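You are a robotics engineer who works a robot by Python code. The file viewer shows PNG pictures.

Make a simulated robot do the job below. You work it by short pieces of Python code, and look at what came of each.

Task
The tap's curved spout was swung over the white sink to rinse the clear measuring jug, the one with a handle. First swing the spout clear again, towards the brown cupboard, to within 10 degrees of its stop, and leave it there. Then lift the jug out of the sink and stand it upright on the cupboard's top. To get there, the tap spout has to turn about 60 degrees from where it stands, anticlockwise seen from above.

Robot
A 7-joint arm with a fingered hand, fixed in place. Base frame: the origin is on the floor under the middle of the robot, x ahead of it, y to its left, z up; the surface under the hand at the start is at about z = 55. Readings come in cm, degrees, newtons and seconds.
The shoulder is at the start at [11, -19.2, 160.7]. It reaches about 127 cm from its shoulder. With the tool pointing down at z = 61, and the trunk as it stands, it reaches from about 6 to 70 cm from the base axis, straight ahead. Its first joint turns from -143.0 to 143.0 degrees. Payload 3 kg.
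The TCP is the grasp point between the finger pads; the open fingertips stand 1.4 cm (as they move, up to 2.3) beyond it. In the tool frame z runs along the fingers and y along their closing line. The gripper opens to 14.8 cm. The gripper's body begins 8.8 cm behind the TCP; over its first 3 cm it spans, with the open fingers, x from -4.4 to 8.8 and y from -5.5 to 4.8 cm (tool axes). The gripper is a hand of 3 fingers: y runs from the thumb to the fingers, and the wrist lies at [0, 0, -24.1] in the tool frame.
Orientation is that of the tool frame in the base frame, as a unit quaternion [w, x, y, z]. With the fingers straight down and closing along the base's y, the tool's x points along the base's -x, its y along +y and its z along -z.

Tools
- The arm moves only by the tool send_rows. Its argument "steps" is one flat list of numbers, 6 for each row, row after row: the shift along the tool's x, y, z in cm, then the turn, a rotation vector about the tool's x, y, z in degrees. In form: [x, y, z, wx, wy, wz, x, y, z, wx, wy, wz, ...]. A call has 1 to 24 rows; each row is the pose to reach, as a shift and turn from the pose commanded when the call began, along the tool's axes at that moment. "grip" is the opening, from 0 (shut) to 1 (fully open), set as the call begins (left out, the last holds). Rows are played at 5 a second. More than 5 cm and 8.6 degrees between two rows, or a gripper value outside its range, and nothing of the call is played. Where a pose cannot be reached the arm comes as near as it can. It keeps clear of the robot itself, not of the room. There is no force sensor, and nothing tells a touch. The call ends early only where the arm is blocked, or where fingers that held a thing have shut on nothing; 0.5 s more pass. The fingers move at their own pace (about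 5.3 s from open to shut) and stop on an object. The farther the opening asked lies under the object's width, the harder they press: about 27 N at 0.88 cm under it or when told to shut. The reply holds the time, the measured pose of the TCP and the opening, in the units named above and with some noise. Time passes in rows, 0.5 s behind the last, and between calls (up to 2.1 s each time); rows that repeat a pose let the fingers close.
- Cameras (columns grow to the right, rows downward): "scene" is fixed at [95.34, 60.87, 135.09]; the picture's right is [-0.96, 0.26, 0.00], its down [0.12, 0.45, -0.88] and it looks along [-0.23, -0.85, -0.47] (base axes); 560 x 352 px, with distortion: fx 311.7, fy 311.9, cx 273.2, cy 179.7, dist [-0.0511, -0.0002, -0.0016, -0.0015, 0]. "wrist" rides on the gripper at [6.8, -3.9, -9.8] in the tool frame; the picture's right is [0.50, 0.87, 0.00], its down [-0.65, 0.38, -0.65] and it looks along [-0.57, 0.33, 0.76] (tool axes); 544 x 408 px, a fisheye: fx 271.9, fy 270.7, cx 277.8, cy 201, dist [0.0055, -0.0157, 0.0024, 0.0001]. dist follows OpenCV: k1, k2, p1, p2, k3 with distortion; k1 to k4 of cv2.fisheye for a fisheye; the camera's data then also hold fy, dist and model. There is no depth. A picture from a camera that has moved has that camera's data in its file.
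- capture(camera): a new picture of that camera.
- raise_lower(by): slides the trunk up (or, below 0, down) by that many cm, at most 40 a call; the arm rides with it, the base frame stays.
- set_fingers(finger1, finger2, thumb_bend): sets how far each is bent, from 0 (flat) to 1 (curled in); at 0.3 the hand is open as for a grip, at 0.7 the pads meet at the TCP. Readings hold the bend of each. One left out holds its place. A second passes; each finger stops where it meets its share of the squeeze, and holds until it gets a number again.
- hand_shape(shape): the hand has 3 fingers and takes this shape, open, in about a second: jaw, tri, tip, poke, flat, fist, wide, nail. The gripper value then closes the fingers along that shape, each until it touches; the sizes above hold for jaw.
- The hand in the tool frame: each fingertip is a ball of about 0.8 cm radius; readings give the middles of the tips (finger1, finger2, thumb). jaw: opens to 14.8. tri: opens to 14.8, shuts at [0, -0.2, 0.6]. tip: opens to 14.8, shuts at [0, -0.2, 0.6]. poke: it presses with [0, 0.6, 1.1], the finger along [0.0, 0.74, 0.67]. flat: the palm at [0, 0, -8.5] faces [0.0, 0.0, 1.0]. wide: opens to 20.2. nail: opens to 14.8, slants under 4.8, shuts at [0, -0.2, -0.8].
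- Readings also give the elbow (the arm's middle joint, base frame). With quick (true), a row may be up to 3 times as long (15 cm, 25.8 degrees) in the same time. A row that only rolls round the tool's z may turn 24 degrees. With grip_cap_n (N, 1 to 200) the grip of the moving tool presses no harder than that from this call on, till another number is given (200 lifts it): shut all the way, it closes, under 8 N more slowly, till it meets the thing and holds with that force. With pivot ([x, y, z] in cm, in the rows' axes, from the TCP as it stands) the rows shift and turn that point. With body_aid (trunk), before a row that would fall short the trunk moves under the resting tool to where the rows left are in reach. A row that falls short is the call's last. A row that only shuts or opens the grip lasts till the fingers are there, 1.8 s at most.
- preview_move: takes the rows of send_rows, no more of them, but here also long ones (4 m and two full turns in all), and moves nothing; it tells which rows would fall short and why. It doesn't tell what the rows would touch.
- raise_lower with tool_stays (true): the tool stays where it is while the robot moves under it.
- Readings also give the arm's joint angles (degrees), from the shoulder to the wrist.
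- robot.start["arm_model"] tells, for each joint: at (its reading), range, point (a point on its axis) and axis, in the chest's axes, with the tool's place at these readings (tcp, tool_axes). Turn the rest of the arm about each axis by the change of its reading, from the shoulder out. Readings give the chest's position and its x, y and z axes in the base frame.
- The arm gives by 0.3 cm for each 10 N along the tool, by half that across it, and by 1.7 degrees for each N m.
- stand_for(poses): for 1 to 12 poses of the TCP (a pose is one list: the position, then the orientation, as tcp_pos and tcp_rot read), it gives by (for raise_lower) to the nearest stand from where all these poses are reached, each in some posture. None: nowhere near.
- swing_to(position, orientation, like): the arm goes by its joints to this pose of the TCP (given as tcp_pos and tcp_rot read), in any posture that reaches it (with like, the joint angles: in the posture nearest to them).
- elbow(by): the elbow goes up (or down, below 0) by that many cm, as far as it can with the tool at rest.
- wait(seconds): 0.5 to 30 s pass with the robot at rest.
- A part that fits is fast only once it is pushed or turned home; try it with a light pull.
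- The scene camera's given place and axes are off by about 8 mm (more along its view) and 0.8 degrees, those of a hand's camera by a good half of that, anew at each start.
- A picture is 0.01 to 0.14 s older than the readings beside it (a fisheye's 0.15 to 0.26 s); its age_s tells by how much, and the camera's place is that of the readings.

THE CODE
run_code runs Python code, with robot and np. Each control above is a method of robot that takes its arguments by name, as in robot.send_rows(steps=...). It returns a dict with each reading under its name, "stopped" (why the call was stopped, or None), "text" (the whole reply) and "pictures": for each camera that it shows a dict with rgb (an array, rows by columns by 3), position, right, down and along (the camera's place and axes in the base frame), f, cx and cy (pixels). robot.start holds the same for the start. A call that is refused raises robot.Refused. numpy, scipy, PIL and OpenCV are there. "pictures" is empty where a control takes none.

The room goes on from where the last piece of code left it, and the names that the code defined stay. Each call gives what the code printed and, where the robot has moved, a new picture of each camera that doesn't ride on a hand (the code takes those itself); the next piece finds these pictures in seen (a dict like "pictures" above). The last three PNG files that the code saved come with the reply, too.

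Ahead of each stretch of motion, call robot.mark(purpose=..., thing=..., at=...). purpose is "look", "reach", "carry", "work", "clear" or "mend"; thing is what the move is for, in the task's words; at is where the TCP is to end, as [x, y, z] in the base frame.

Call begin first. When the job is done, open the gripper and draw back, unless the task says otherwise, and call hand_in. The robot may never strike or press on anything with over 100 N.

Request:
begin()

```text
The code runs in /workdir/runs/start0.
clock: 0.0
tcp_pos: [90.53, 3.26, 126.83]
tcp_rot: [0.0, 0.0, 1.0, 0.0]
finger_gap: 14.8
shape: jaw
bend: [0.3, 0.3, 0.3]
fingertips: [[7.07, 4.13, 0.64], [-7.09, 4.11, 0.56], [0.02, -8.19, 0.61]]
joint angles: [5.7, 34.7, -14.2, 1.8, 7.1, -36.5, -65.6]
elbow: [66.36, -7.44, 155.02]
trunk travel left (down, up): [-72.4, 16.6]
chest position: [0.35, -0.19, 152.3]
chest axes: [[1.0, 0.0004, -0.0024], [-0.0004, 1.0, 0.0008], [0.0024, -0.0008, 1.0]]
at 0 s; pictures: scene
```

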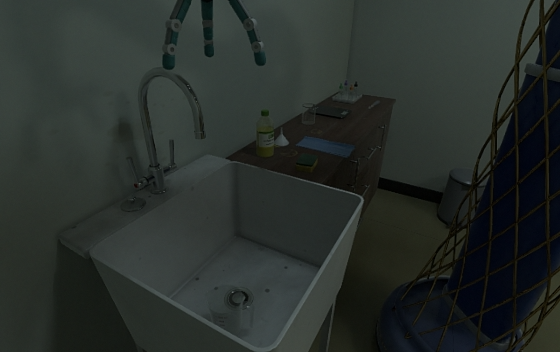

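```python
import numpy as np, cv2
from PIL import Image
print(robot.start.keys())
print(robot.start['arm_model'])
print(robot.start['text'])
def save(p,name,scale=2,crop=None,gam=0.6):
    im=p['rgb'].astype(np.float32)/255
    im=(np.clip(im,0,1)**gam*255).astype(np.uint8)
    if crop: 
        x0,y0,x1,y1=crop; im=im[y0:y1,x0:x1]
    im=cv2.resize(im,None,fx=scale,fy=scale,interpolation=cv2.INTER_CUBIC)
    Image.fromarray(im).save(name)
s=robot.capture(camera='scene'); w=robot.capture(camera='wrist')
ps=s['pictures']['scene']; pw=w['pictures']['wrist']
print({k:v for k,v in ps.items() if k!='rgb'})
print({k:v for k,v in pw.items() if k!='rgb'})
save(ps,'s.png',3); save(pw,'w.png',2.5)
```

```text
dict_keys(['stopped', 'text', 'clock', 'tcp_pos', 'tcp_rot', 'finger_gap', 'shape', 'bend', 'fingertips', 'joint angles', 'elbow', 'trunk travel left (down, up)', 'chest position', 'chest axes', 'pictures', 'arm_model'])
{'at': [5.68, 34.7, -14.22, 1.84, 7.06, -36.55, -65.6], 'range': [[-141.0, 141.0], [-24.0, 37.0], [-36.0, 36.0], [-17.0, 37.0], [-164.0, 164.0], [-39.0, 39.0], [-172.0, 172.0]], 'point': [[10.61, -19.07, 8.55], [22.57, -20.27, -9.26], [37.87, -19.82, -5.4], [65.93, -7.41, 2.95], [72.74, -4.31, 5.65], [89.82, 3.43, -0.73], [89.84, 3.43, -6.73]], 'axis': [[0.0024, -0.0008, -1.0], [-0.2968, -2.9853, 0.0018], [0.4899, -0.0498, -1.9384], [1.4894, -3.6824, 0.4711], [0.8564, 0.3897, 0.3387], [1.2405, -2.7315, 0.0065], [0.0034, -0.0008, -1.0]], 'slides': [False, False, False, False, False, False, False], 'tcp': [89.9, 3.41, -24.8], 'tool_axes': [[-1.0, -0.0004, -0.0034], [-0.0004, 1.0, -0.0008], [0.0034, -0.0008, -1.0]]}
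clock: 0.0
tcp_pos: [90.53, 3.26, 126.83]
tcp_rot: [0.0, 0.0, 1.0, 0.0]
finger_gap: 14.8
shape: jaw
bend: [0.3, 0.3, 0.3]
fingertips: [[7.07, 4.13, 0.64], [-7.09, 4.11, 0.56], [0.02, -8.19, 0.61]]
joint angles: [5.7, 34.7, -14.2, 1.8, 7.1, -36.5, -65.6]
elbow: [66.36, -7.44, 155.02]
trunk travel left (down, up): [-72.4, 16.6]
chest position: [0.35, -0.19, 152.3]
chest axes: [[1.0, 0.0004, -0.0024], [-0.0004, 1.0, 0.0008], [0.0024, -0.0008, 1.0]]
{'position': array([ 95.34,  60.87, 135.09]), 'right': array([-0.9644,  0.2644,  0.    ]), 'down': array([ 0.1244,  0.4538, -0.8824]), 'along': array([-0.2333, -0.851 , -0.4705]), 'f': 311.7, 'cx': 273.2, 'cy': 179.7, 'fy': 311.9, 'dist': array([-0.0511, -0.0002, -0.0016, -0.0015,  0.    ]), 'model': 'radial', 'age_s': 0.078}
{'position': array([ 83.67,  -0.66, 136.72]), 'right': array([-5.008e-01,  8.656e-01,  8.000e-04]), 'down': array([0.6549, 0.3784, 0.6541]), 'along': array([ 0.566 ,  0.328 , -0.7564]), 'f': 271.9, 'cx': 277.8, 'cy': 201.0, 'fy': 270.7, 'dist': array([ 0.0055, -0.0157,  0.0024,  0.0001]), 'model': 'fisheye', 'age_s': 0.226}
at 0 s; pictures: s.png, w.png
```

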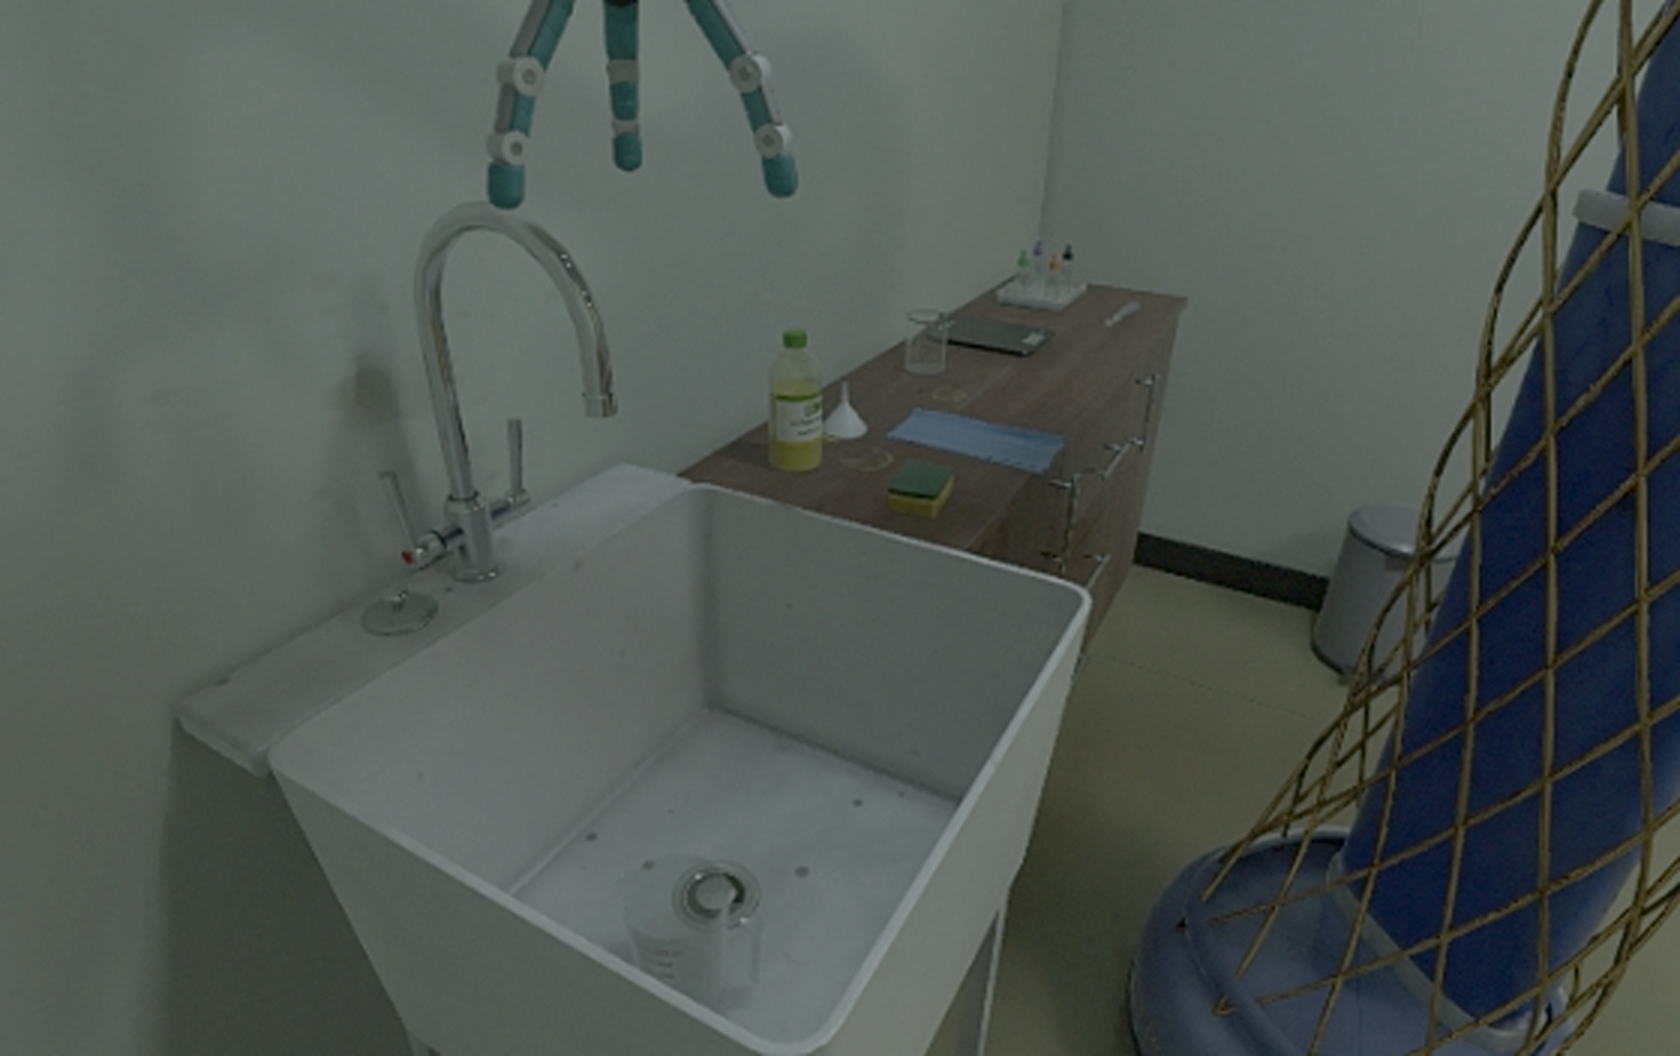

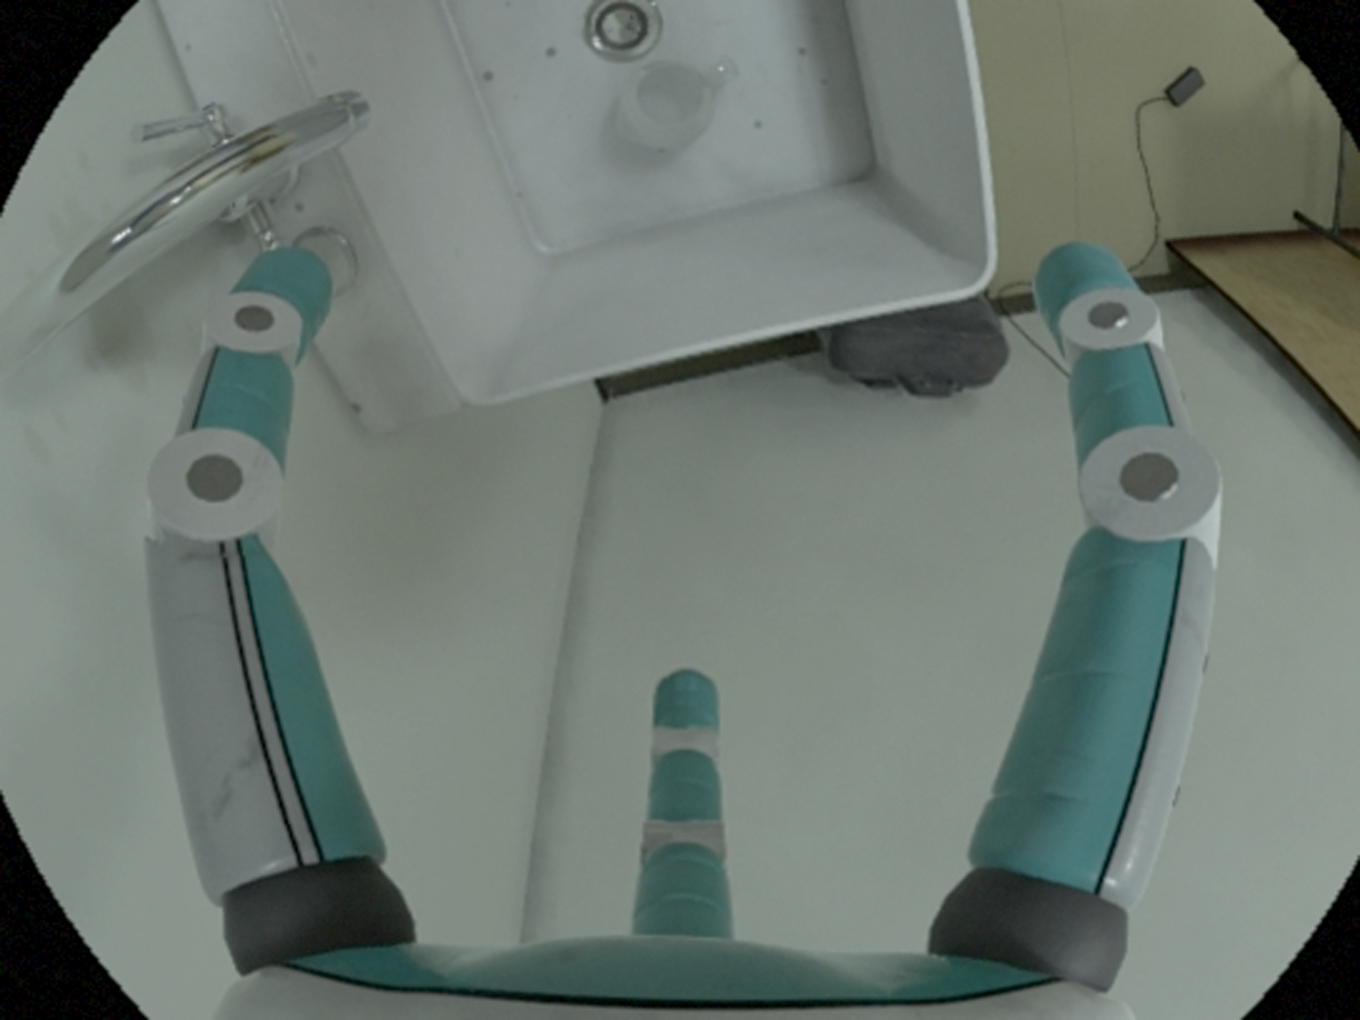

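```python
from scipy.spatial.transform import Rotation as Rot
def avg(cam,n=8):
    ps=[robot.capture(camera=cam)['pictures'][cam] for _ in range(n)]
    p=dict(ps[-1]); p['rgb']=np.mean([q['rgb'].astype(np.float32) for q in ps],0)
    for k in ['position','right','down','along']: p[k]=np.mean([q[k] for q in ps],0)
    return p
def Kmat(p): return np.array([[p['f'],0,p['cx']],[0,p['fy'],p['cy']],[0,0,1.]])
def Rc(p):
    R=np.array([p['right'],p['down'],p['along']],float); u,_,vt=np.linalg.svd(R); return u@vt
def ray(p,u,v):
    pt=np.array([[[u,v]]],float)
    if p['model']=='fisheye':
        xd=(u-p['cx'])/p['f']; yd=(v-p['cy'])/p['fy']; td=np.hypot(xd,yd); k=p['dist']; t=td
        for _ in range(30): t=td/(1+k[0]*t**2+k[1]*t**4+k[2]*t**6+k[3]*t**8)
        d=np.array([np.sin(t)*xd/td,np.sin(t)*yd/td,np.cos(t)])
    else:
        x,y=cv2.undistortPoints(pt,Kmat(p),np.array(p['dist']))[0,0]; d=np.array([x,y,1.])
    d=Rc(p).T@d
    return np.array(p['position'],float),d/np.linalg.norm(d)
def proj(p,X):
    X=np.atleast_2d(np.array(X,float)); c=(X-p['position'])@Rc(p).T
    if p['model']=='fisheye':
        r=np.hypot(c[:,0],c[:,1]); t=np.arctan2(r,c[:,2]); k=p['dist']
        td=t*(1+k[0]*t**2+k[1]*t**4+k[2]*t**6+k[3]*t**8)
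        return np.stack([p['cx']+p['f']*td*c[:,0]/r,p['cy']+p['fy']*td*c[:,1]/r],1)
    return cv2.projectPoints(c,np.zeros(3),np.zeros(3),Kmat(p),np.array(p['dist']))[0][:,0]
def tri(*obs):
    A=np.zeros((3,3));b=np.zeros(3); rs=[ray(*o) for o in obs]
    for o,d in rs:
        M=np.eye(3)-np.outer(d,d);A+=M;b+=M@o
    X=np.linalg.solve(A,b)
    return X.round(2),[round(float(np.linalg.norm(np.cross(X-o,d))),2) for o,d in rs]
def onz(p,u,v,z):
    o,d=ray(p,u,v); return (o+d*(z-o[2])/d[2]).round(2)
def crop(p,name,box,scale=6,gam=0.7,lines=None,stretch=True,grid=10):
    x0,y0,x1,y1=box
    im=p['rgb'][y0:y1,x0:x1].astype(np.float32)
    if stretch:
        lo,hi=np.percentile(im,0.3),np.percentile(im,99.7); im=(im-lo)/(hi-lo)
    else: im=im/255
    im=(np.clip(im,0,1)**gam*255).astype(np.uint8)
    im=np.ascontiguousarray(cv2.resize(im,None,fx=scale,fy=scale,interpolation=cv2.INTER_CUBIC))
    f=lambda u,v:(int(round((u-x0+.5)*scale)),int(round((v-y0+.5)*scale)))
    for u in range((x0//grid+1)*grid,x1,grid):
        a=f(u,y0)[0]; cv2.line(im,(a,0),(a,8),(255,255,0),1); cv2.putText(im,str(u),(a-12,20),0,0.38,(255,255,0),1)
    for v in range((y0//grid+1)*grid,y1,grid):
        a=f(x0,v)[1]; cv2.line(im,(0,a),(8,a),(255,255,0),1); cv2.putText(im,str(v),(10,a+4),0,0.38,(255,255,0),1)
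        for u in range((x0//grid+1)*grid,x1,grid): cv2.circle(im,f(u,v),1,(255,255,0),-1)
    for L in (lines or []):
        q=proj(p,L)
        if len(q)==1: cv2.circle(im,f(*q[0]),3,(255,0,0),-1)
        for a,b in zip(q[:-1],q[1:]): cv2.line(im,f(*a),f(*b),(255,0,0),1)
    Image.fromarray(im).save(name)
S0=avg('scene');W0=avg('wrist')
crop(S0,'a.png',(110,55,230,220),7)
crop(W0,'b.png',(0,10,170,150),7)
crop(W0,'c.png',(180,0,340,110),8,gam=1)
print(robot.capture(camera='scene')['text'])
```

```text
taken
at 0 s; pictures: a.png, b.png, c.png
```

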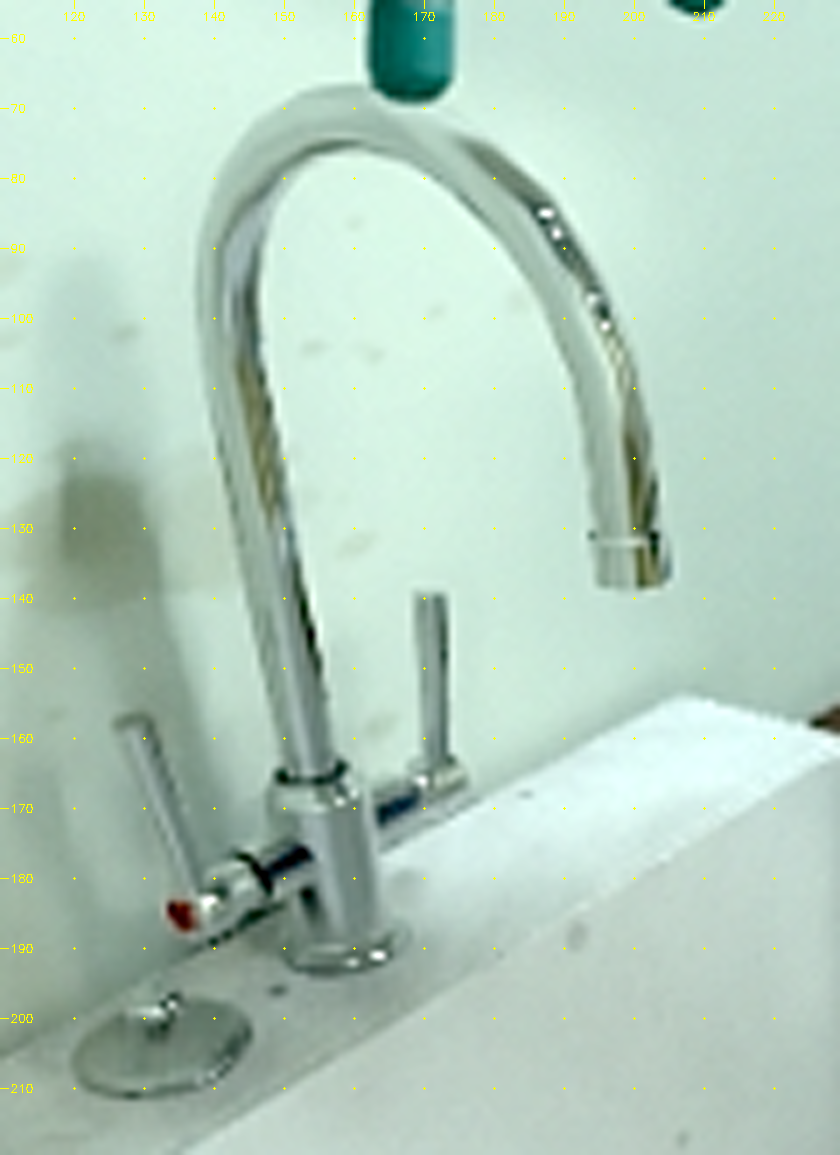

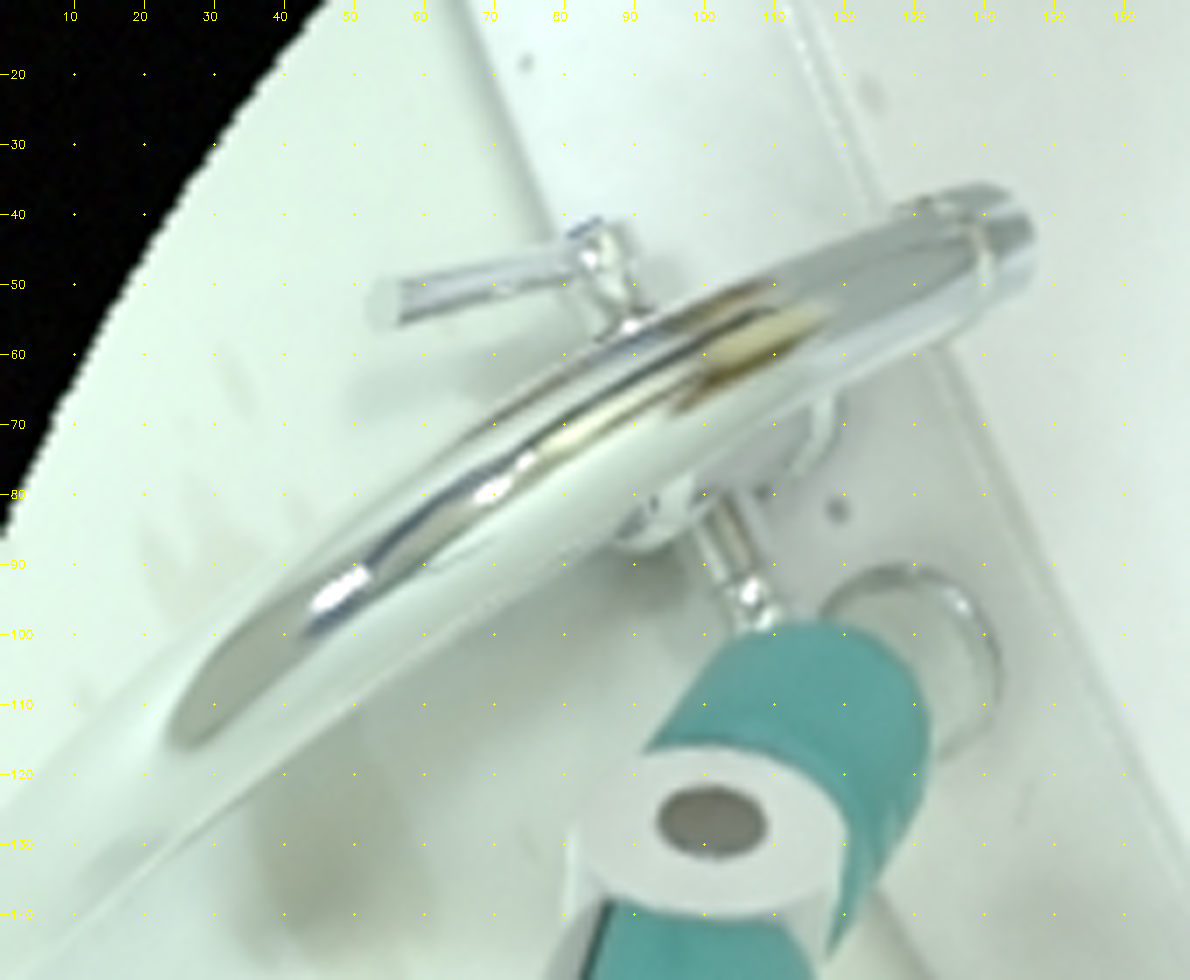

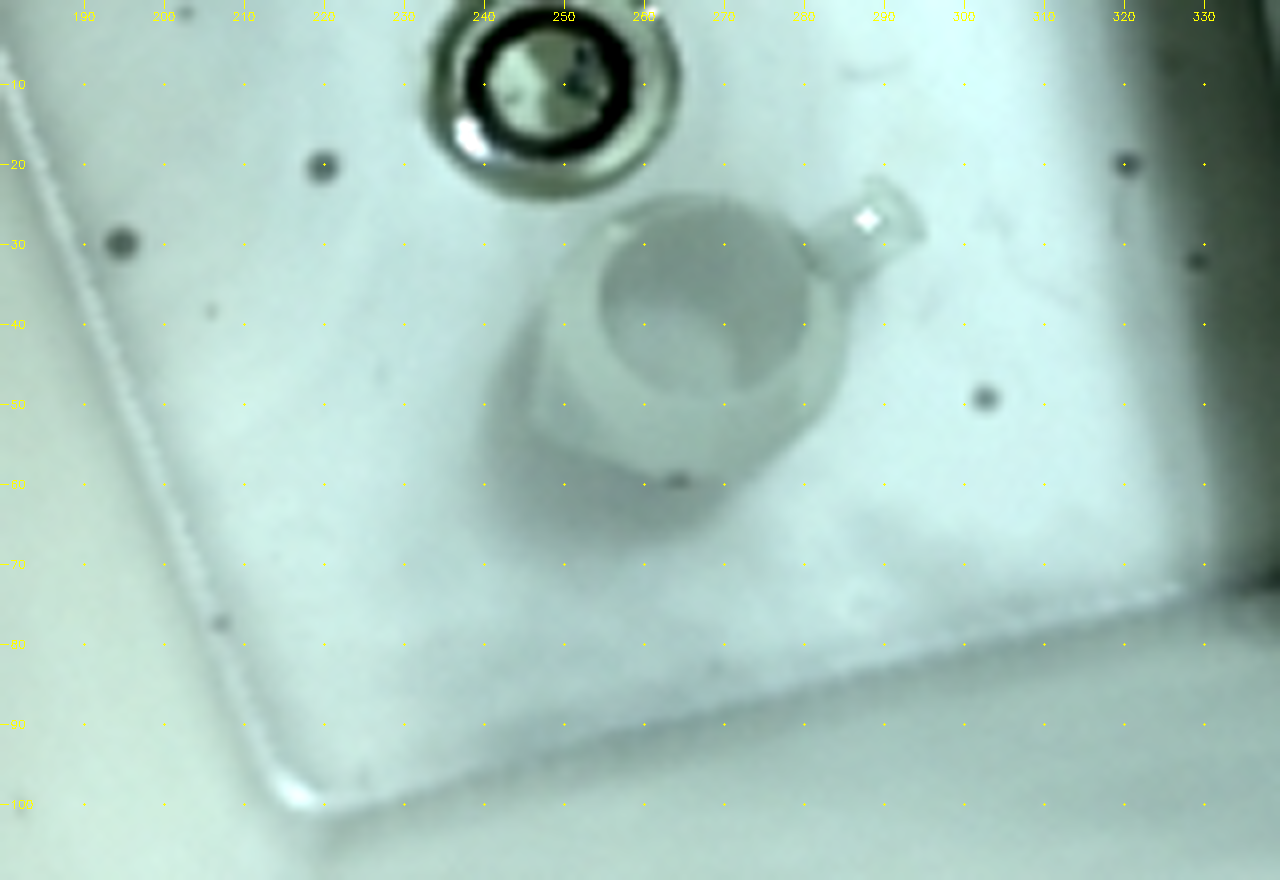

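```python
crop(S0,'a.png',(160,230,330,352),7,gam=1)
crop(S0,'b.png',(215,70,410,210),7)
crop(S0,'c.png',(150,0,290,80),8)
pairs={'spot deck':((149,196),(119,82.3)),'spot deck2':((184.5,168),(74.5,18.3)),'spot wall':((192,188),(124,22.5)),'lever R top':((171,139.5),(54,53)),
'nozzle':((200,137.5),(141,46)),'drain':((238.3,297.3),(248,9.7)),'spotA':((196.7,278.5),(194.6,30)),'spotB':((216,288),(219.8,20.3)),
'deckspot3':((74,227),(143,163)),'plug':((132.5,204.5),(129,105)),'tapbase':((158.5,189.5),(109.5,69.5))}
for k,(a,b) in pairs.items(): print(k,tri((S0,*a),(W0,*b)))
```

```text
spot deck (array([109.15, -22.42,  88.59]), [0.58, 0.58])
spot deck2 (array([ 98.82, -36.77,  89.63]), [0.42, 0.42])
spot wall (array([ 97.12, -25.56,  87.91]), [0.33, 0.33])
lever R top (array([101.16, -29.81, 102.4 ]), [0.47, 0.47])
nozzle (array([ 93.34, -11.93, 108.76]), [0.29, 0.29])
drain (array([87.88, -7.44, 57.29]), [0.01, 0.01])
spotA (array([ 99.75, -18.31,  57.72]), [0.23, 0.23])
spotB (array([ 94.13, -12.98,  57.33]), [0.08, 0.08])
deckspot3 (array([126.73, -12.35,  87.82]), [0.76, 0.76])
plug (array([113.25, -18.88,  88.48]), [0.65, 0.65])
tapbase (array([106.79, -25.04,  89.06]), [0.33, 0.33])
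at 0 s; pictures: a.png, b.png, c.png
```

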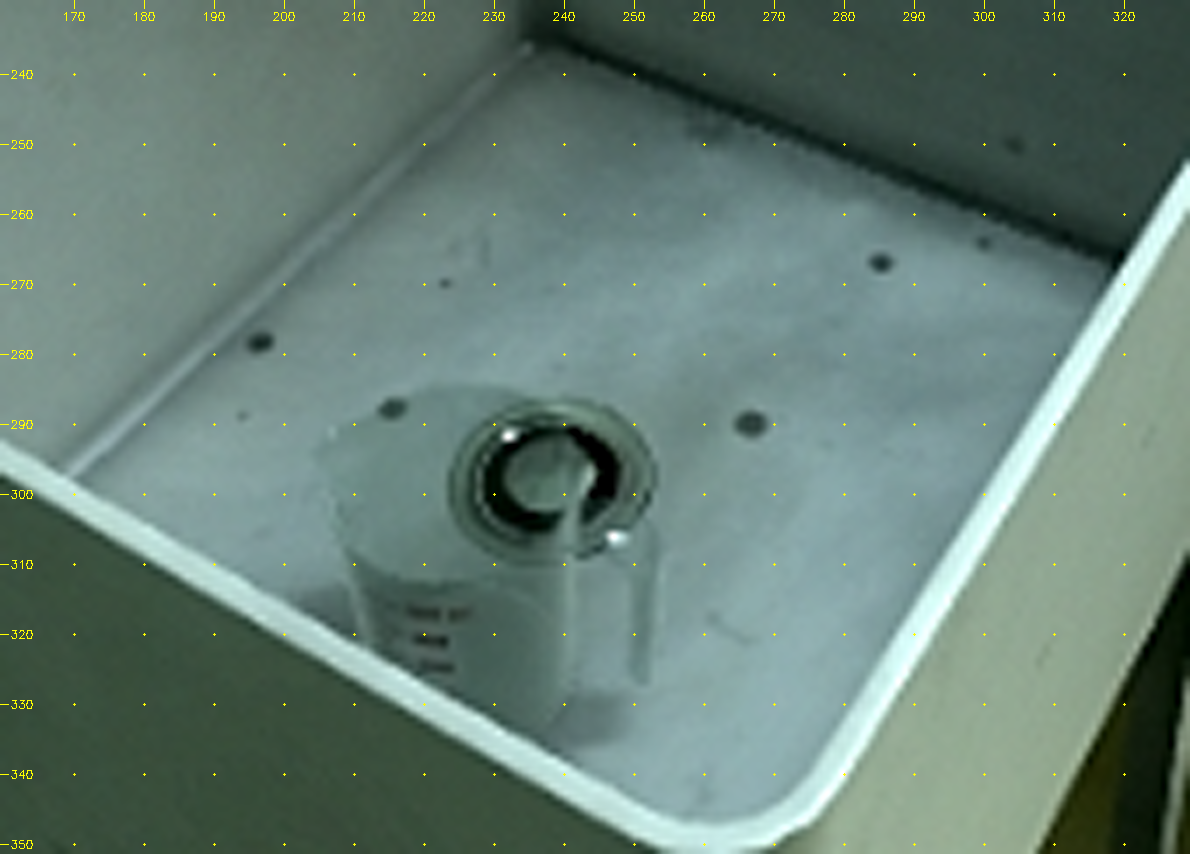

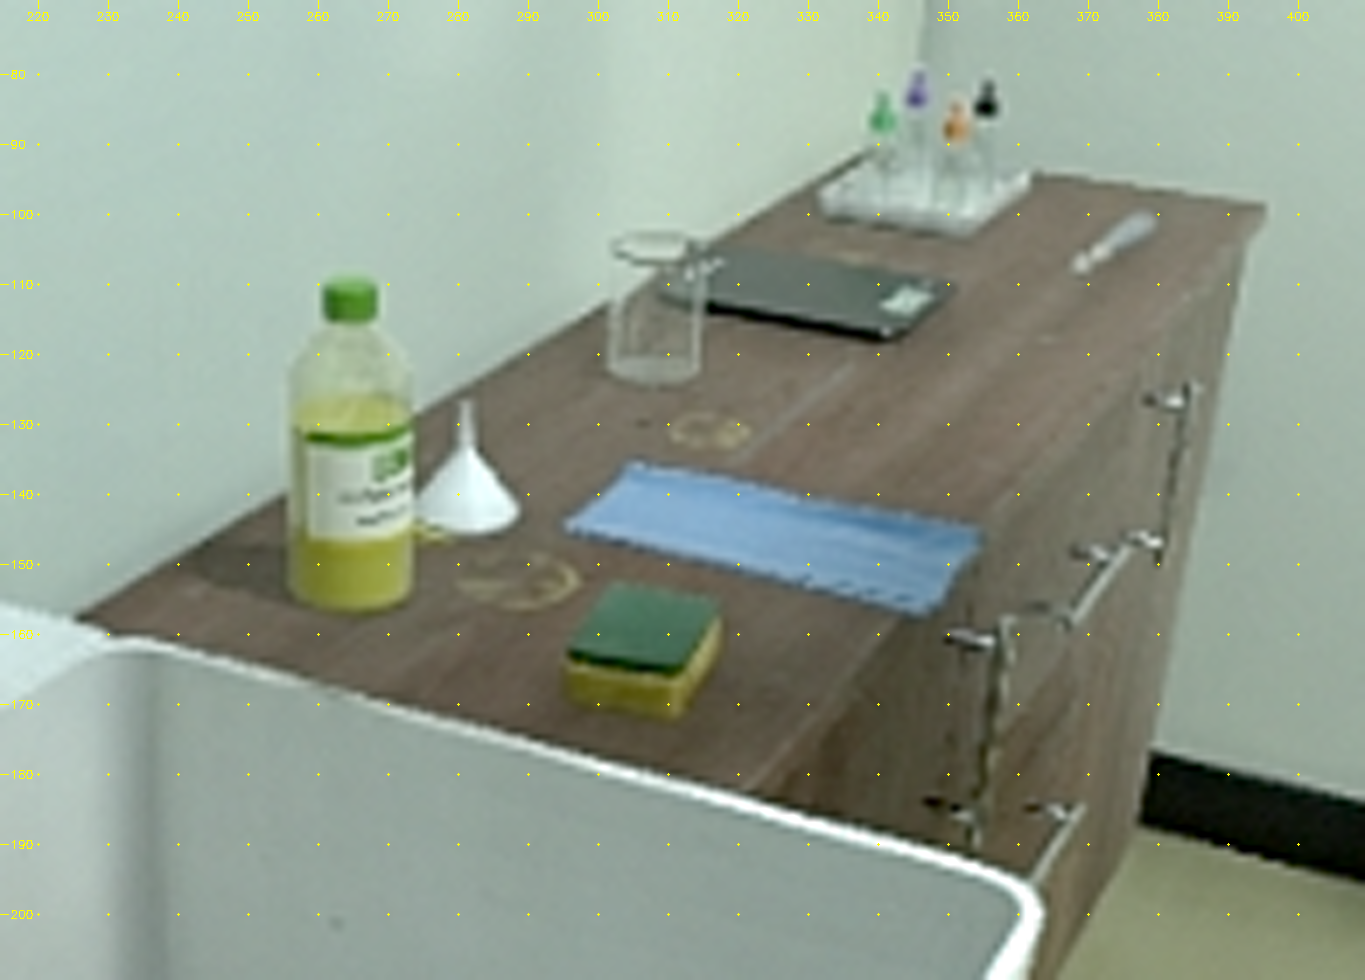

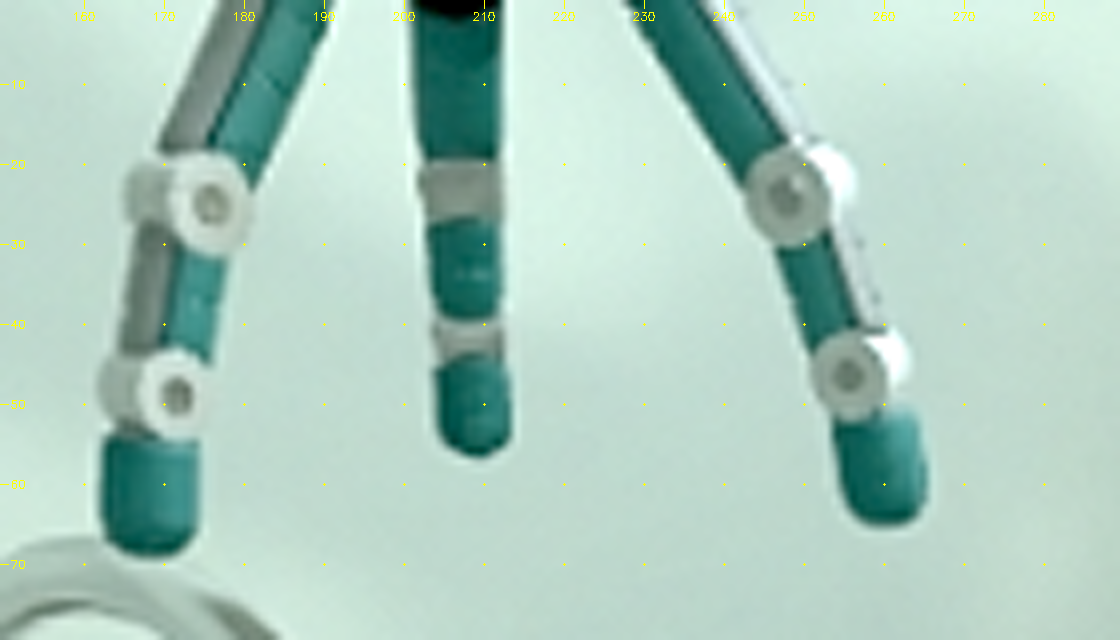

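```python
from scipy.optimize import least_squares
def Rq(q): return Rot.from_quat([q[1],q[2],q[3],q[0]]).as_matrix()
def qR(R):
    q=Rot.from_matrix(R).as_quat(); return [float(q[3]),float(q[0]),float(q[1]),float(q[2])]
st=robot.start
def tips(r): return np.array(r['tcp_pos'])+np.array(r['fingertips'])@Rq(r['tcp_rot']).T
T=tips(st); print(T, proj(S0,T), proj(W0,T))
crop(W0,'a.png',(60,60,480,330),3,lines=[[t] for t in T],grid=20)
crop(W0,'b.png',(100,0,420,200),4,grid=20,gam=1)
crop(S0,'c.png',(40,140,380,352),4,grid=20)
```

```text
[[ 83.46   7.39 126.19]
 [ 97.62   7.37 126.27]
 [ 90.51  -4.93 126.22]] [[257.28484979  73.79654206]
 [170.38817874  77.65502953]
 [208.81254789  65.29591143]] [[433.68445121 113.58465127]
 [277.18676494 277.34352789]
 [120.05639911 112.78658766]]
at 0 s; pictures: a.png, b.png, c.png
```

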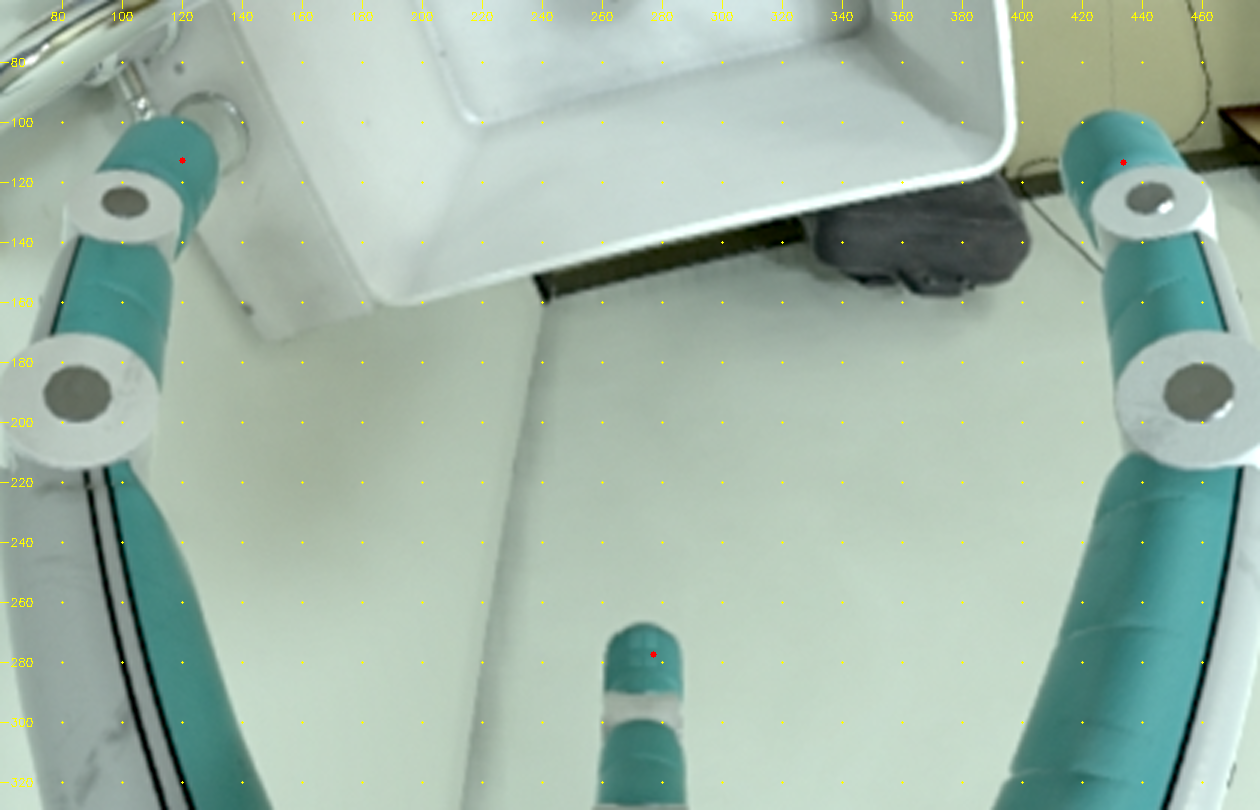

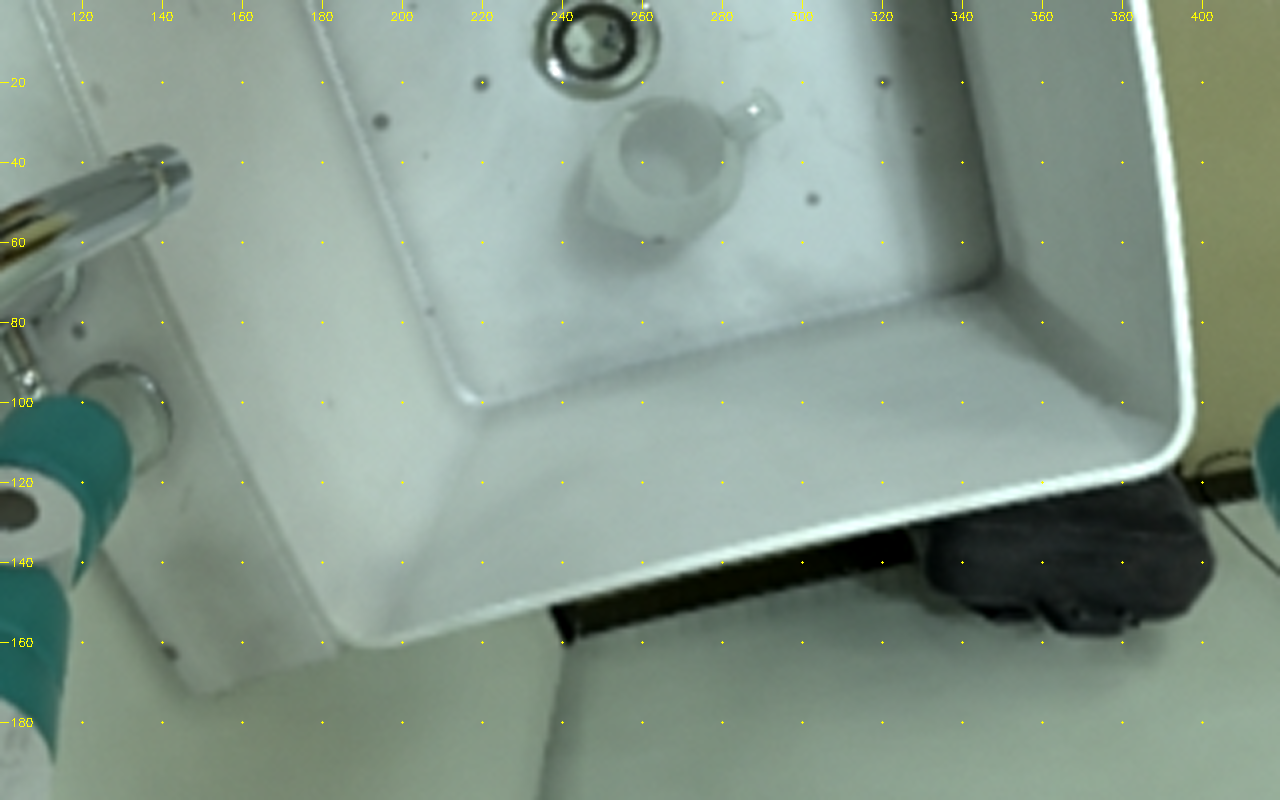

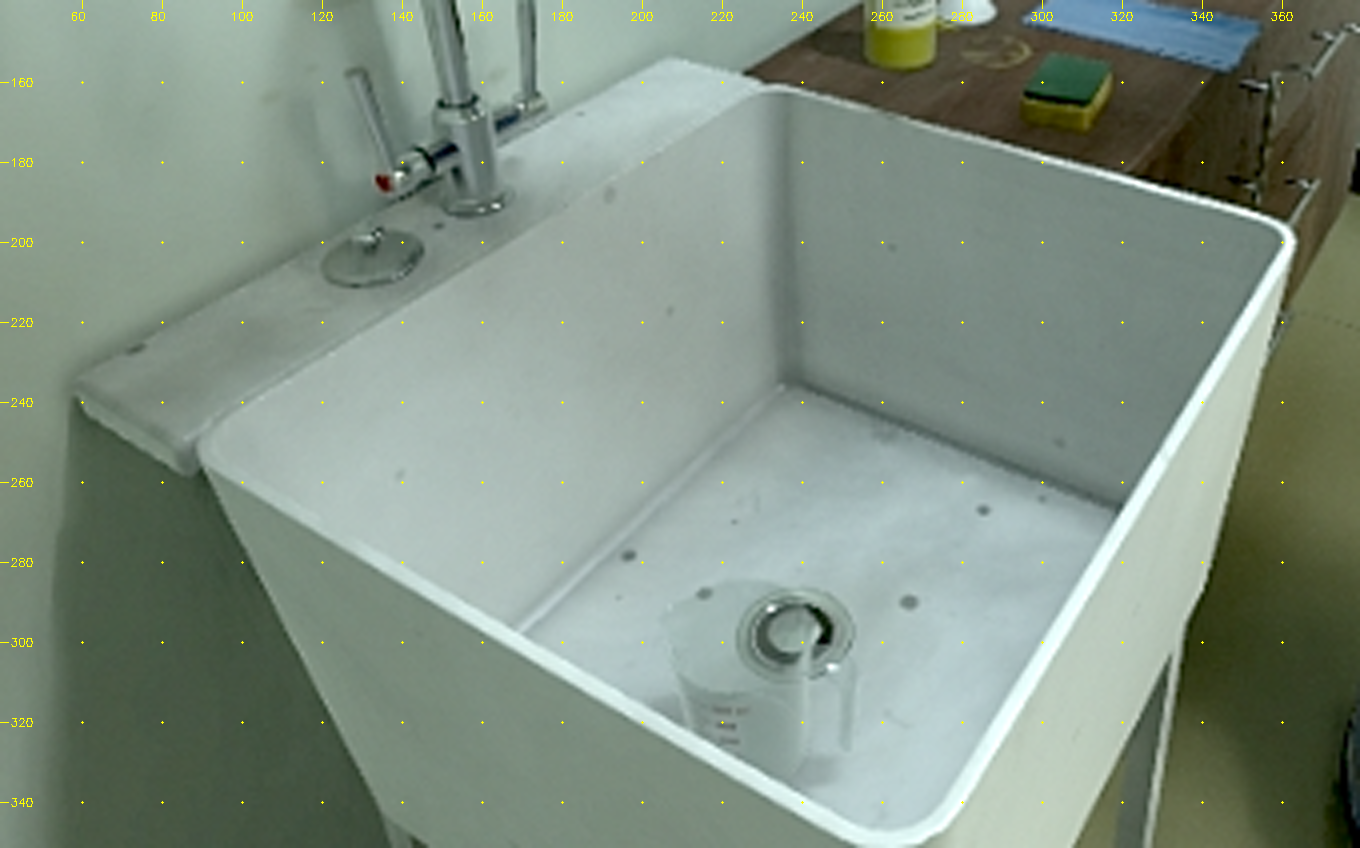

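```python
def corr(p,x):
    q=dict(p); R=Rc(p); q['position']=np.array(p['position'])+R.T@x[:3]
    R2=Rot.from_rotvec(np.radians(x[3:6])).as_matrix().T@R
    q['right'],q['down'],q['along']=R2; return q
PIC={'S0':S0,'W0':W0}
# known points: (pic, X, uv, sigma)
KN=[('S0',T[0],(260.2,60.3),.8),('S0',T[1],(168.2,63.8),.8),('S0',T[2],(209,52.4),.8),
    ('W0',T[0],(430.5,112.5),2),('W0',T[1],(274,278.5),1.5),('W0',T[2],(116.5,114),2)]
PT={'deck1':{'S0':(149,196),'W0':(119,82.3)},'deck2':{'S0':(184.5,168),'W0':(74.5,18.3)},'deck3':{'S0':(73.7,226.7),'W0':(142,162.5)},
'wall1':{'S0':(192,188),'W0':(124,22.5)},'wall2':{'S0':(139.5,258),'W0':(182,100.2)},'leverR':{'S0':(171,139.7),'W0':(54.5,53)},
'drain':{'S0':(238.3,297.8),'W0':(248.2,9.5)},'fA':{'S0':(196.6,278.3),'W0':(194.6,30)},'fB':{'S0':(215.5,287.8),'W0':(219.8,20.3)},
'fC':{'S0':(194,288.8),'W0':(205.8,38.3)},'fD':{'S0':(223,269.9),'W0':(202.7,1.1)}}
GROUPS=[['deck1','deck2','deck3'],['fA','fB','fC','fD']]
def bundle(verbose=True):
    names=list(PT)
    X0=np.concatenate([tri(*[(PIC[k],*uv) for k,uv in PT[n].items()])[0] for n in names])
    def res(x):
        C={k:corr(p,x[:6] if k[0]=='S' else x[6:12]) for k,p in PIC.items()}
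        r=[x[:6]/[.8,.8,2,.8,.8,.8],x[6:12]/[.35,.35,.5,.45,.45,.45]]
        for k,X,uv,s in KN: r.append((proj(C[k],X)[0]-uv)/s)
        P=dict(zip(names,x[12:].reshape(-1,3)))
        for n in names:
            for k,uv in PT[n].items(): r.append((proj(C[k],P[n])[0]-uv)/.5)
        for g in GROUPS:
            z=np.array([P[n][2] for n in g]); r.append((z-z.mean())/.15)
        return np.concatenate(r)
    sol=least_squares(res,np.concatenate([np.zeros(12),X0]),loss='soft_l1',f_scale=2)
    x=sol.x; cov=np.linalg.inv(sol.jac.T@sol.jac); sd=np.sqrt(np.diag(cov))
    if verbose:
        print('cost',sol.cost,'scene',x[:6].round(2),'wrist',x[6:12].round(2))
        for n,X,s in zip(names,x[12:].reshape(-1,3),sd[12:].reshape(-1,3)): print(n,X.round(2),s.round(2))
    return x[:6],x[6:12],dict(zip(names,x[12:].reshape(-1,3))),sol
xs,xw,P,sol=bundle(); print(sol.fun.round(1))
S=corr(S0,xs);W=corr(W0,xw)
for k in ['nozzle','tapbase','plug']: print(k,tri((S,*pairs[k][0]),(W,*pairs[k][1])))
print('jug rim',tri((S,225,298.5),(W,266.5,41.5)))
```

```text
cost 3.249216611115041 scene [-0.38  0.54  2.44 -0.76 -0.04 -0.45] wrist [ 0.21 -0.06  0.06 -0.13 -0.02  0.02]
deck1 [109.61 -22.98  86.37] [0.39 0.56 0.71]
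deck2 [ 99.36 -38.8   86.36] [0.33 0.83 0.74]
deck3 [126.95 -12.57  86.33] [0.59 0.47 0.7 ]
wall1 [ 97.47 -26.53  85.29] [0.3  0.61 0.74]
wall2 [113.2  -10.12  75.19] [0.44 0.47 0.84]
leverR [101.83 -31.45  99.63] [0.32 0.67 0.57]
drain [87.93 -7.3  55.6 ] [0.38 0.53 1.17]
fA [ 99.93 -18.46  55.72] [0.43 0.68 1.23]
fB [ 94.31 -12.95  55.7 ] [0.39 0.6  1.22]
fC [100.97 -14.23  55.69] [0.43 0.62 1.23]
fD [ 91.   -20.17  55.71] [0.39 0.69 1.23]
[-0.5  0.7  1.2 -1.  -0.1 -0.6  0.6 -0.2  0.1 -0.3 -0.1  0.1 -0.3  0.4
  0.2 -0.4  0.1  0.3  0.2  0.5  0.2 -0.5 -0.4 -0.1  0.1  0.2 -0.1  0.1
  0.2  0.2 -0.1  0.1 -0.1 -0.3  0.2 -0.   0.3  0.1 -0.1  0.2 -0.1 -0.
  0.  -0.1 -0.8 -0.4  0.2 -0.4  0.1  0.  -0.   0.1 -0.   0.2 -0.1 -0.1
  0.1 -0.  -0.   0.1  0.1 -0.1  0.   0.2  0.1  0.  -0.   0.1  0.1  0.1
 -0.2  0.1 -0.  -0.1  0. ]
nozzle (array([ 93.71, -12.5 , 106.57]), [0.02, 0.02])
tapbase (array([107.27, -25.79,  86.71]), [0.2, 0.2])
plug (array([113.62, -19.16,  86.57]), [0.02, 0.02])
jug rim (array([92.49,  1.59, 66.84]), [0.07, 0.07])
at 0 s; pictures: none, as the robot has not moved
```

```python
zr=86.3
for n,uv in {'deck back L':(58.5,237),'deck back R':(207,154),'rim BL':(90,251),'rim BR':(233,161),'rim FR':(362,197),'rim FL':(266,349),'front1':(290,316.5),'front2':(350,221.5),'left1':(120,273),'left2':(230,335.5),'right1':(250,164.7),'right2':(340,188.5)}.items(): print(n,onz(S,*uv,zr))
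for n,uv in {'wfront1':(385,0),'wfront2':(396,90),'wl1':(220,155),'wl2':(370,119),'floorBL':(217,100),'floorFL':(348,68)}.items(): print(n,onz(W,*uv,zr if n[0]=='w' else 55.7))
print('floor BR',onz(S,236,235,55.7))
print('wall corner floor',onz(S,377.5,187,0), onz(W,237.5,151,0))
for z in [76,80,84,88]:
    print(z,[ (n,onz(S,*uv,z)[:2].round(1).tolist()) for n,uv in {'back1':(226,157.5),'back2':(338,91),'farfront':(395.5,98.5),'front1':(321,182),'bottle':(264.5,153),'sponge':(306,167),'cloth':(325,146),'funnel':(281,142)}.items()])
def spout(c,ang,R=9.5,ztop=112,zb=93,zn=106.6):
    d=np.array([np.cos(np.radians(ang)),np.sin(np.radians(ang)),0]); c=np.array([c[0],c[1],0.]); ez=np.array([0,0,1.])
    L=[c+ez*z for z in np.linspace(zb,ztop,20)]+[c+d*R*(1-np.cos(t))+ez*(ztop+R*np.sin(t)) for t in np.linspace(0,np.pi,60)]+[c+d*2*R+ez*z for z in np.linspace(ztop,zn,8)]
    return np.array(L)
L=spout((107.2,-25.8),135.6)
crop(S,'a.png',(110,55,230,220),7,lines=[L]); crop(W,'b.png',(0,10,170,170),6,lines=[L])
```

```text
deck back L [129.43  -9.    86.3 ]
deck back R [ 91.13 -48.72  86.3 ]
rim BL [120.84  -1.92  86.3 ]
rim BR [ 82.76 -40.39  86.3 ]
rim FR [50.56 -7.39 86.3 ]
rim FL [88.26 30.02 86.3 ]
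front1 [82.71 25.18 86.3 ]
front2 [59.43  2.41 86.3 ]
left1 [113.25   6.75  86.3 ]
left2 [93.45 26.19 86.3 ]
right1 [ 77.55 -36.01  86.3 ]
right2 [ 54.61 -13.43  86.3 ]
wfront1 [71.21 14.21 86.3 ]
wfront2 [84.25 27.08 86.3 ]
wl1 [116.14   3.8   86.3 ]
wl2 [92.53 26.61 86.3 ]
floorBL [117.53  -2.75  55.7 ]
floorFL [88.25 26.47 55.7 ]
floor BR [ 83.74 -37.62  55.7 ]
wall corner floor [ -52.34 -139.93    0.  ] [164.46  19.23   0.  ]
76 [('back1', [82.5, -66.4]), ('back2', [-21.4, -171.6]), ('farfront', [-53.9, -140.5]), ('front1', [50.6, -35.5]), ('bottle', [65.0, -66.9]), ('sponge', [51.7, -48.9]), ('cloth', [35.0, -67.8]), ('funnel', [54.0, -77.8])]
80 [('back1', [83.4, -57.7]), ('back2', [-13.3, -155.6]), ('farfront', [-43.5, -126.6]), ('front1', [53.7, -28.9]), ('bottle', [67.1, -58.2]), ('sponge', [54.7, -41.4]), ('cloth', [39.2, -59.0]), ('funnel', [56.9, -68.3])]
84 [('back1', [84.2, -48.9]), ('back2', [-5.2, -139.5]), ('farfront', [-33.1, -112.7]), ('front1', [56.8, -22.4]), ('bottle', [69.2, -49.4]), ('sponge', [57.8, -33.9]), ('cloth', [43.4, -50.2]), ('funnel', [59.7, -58.8])]
88 [('back1', [85.1, -40.2]), ('back2', [2.9, -123.5]), ('farfront', [-22.8, -98.8]), ('front1', [59.9, -15.8]), ('bottle', [71.3, -40.6]), ('sponge', [60.8, -26.4]), ('cloth', [47.6, -41.4]), ('funnel', [62.6, -49.2])]
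at 0 s; pictures: a.png, b.png
```

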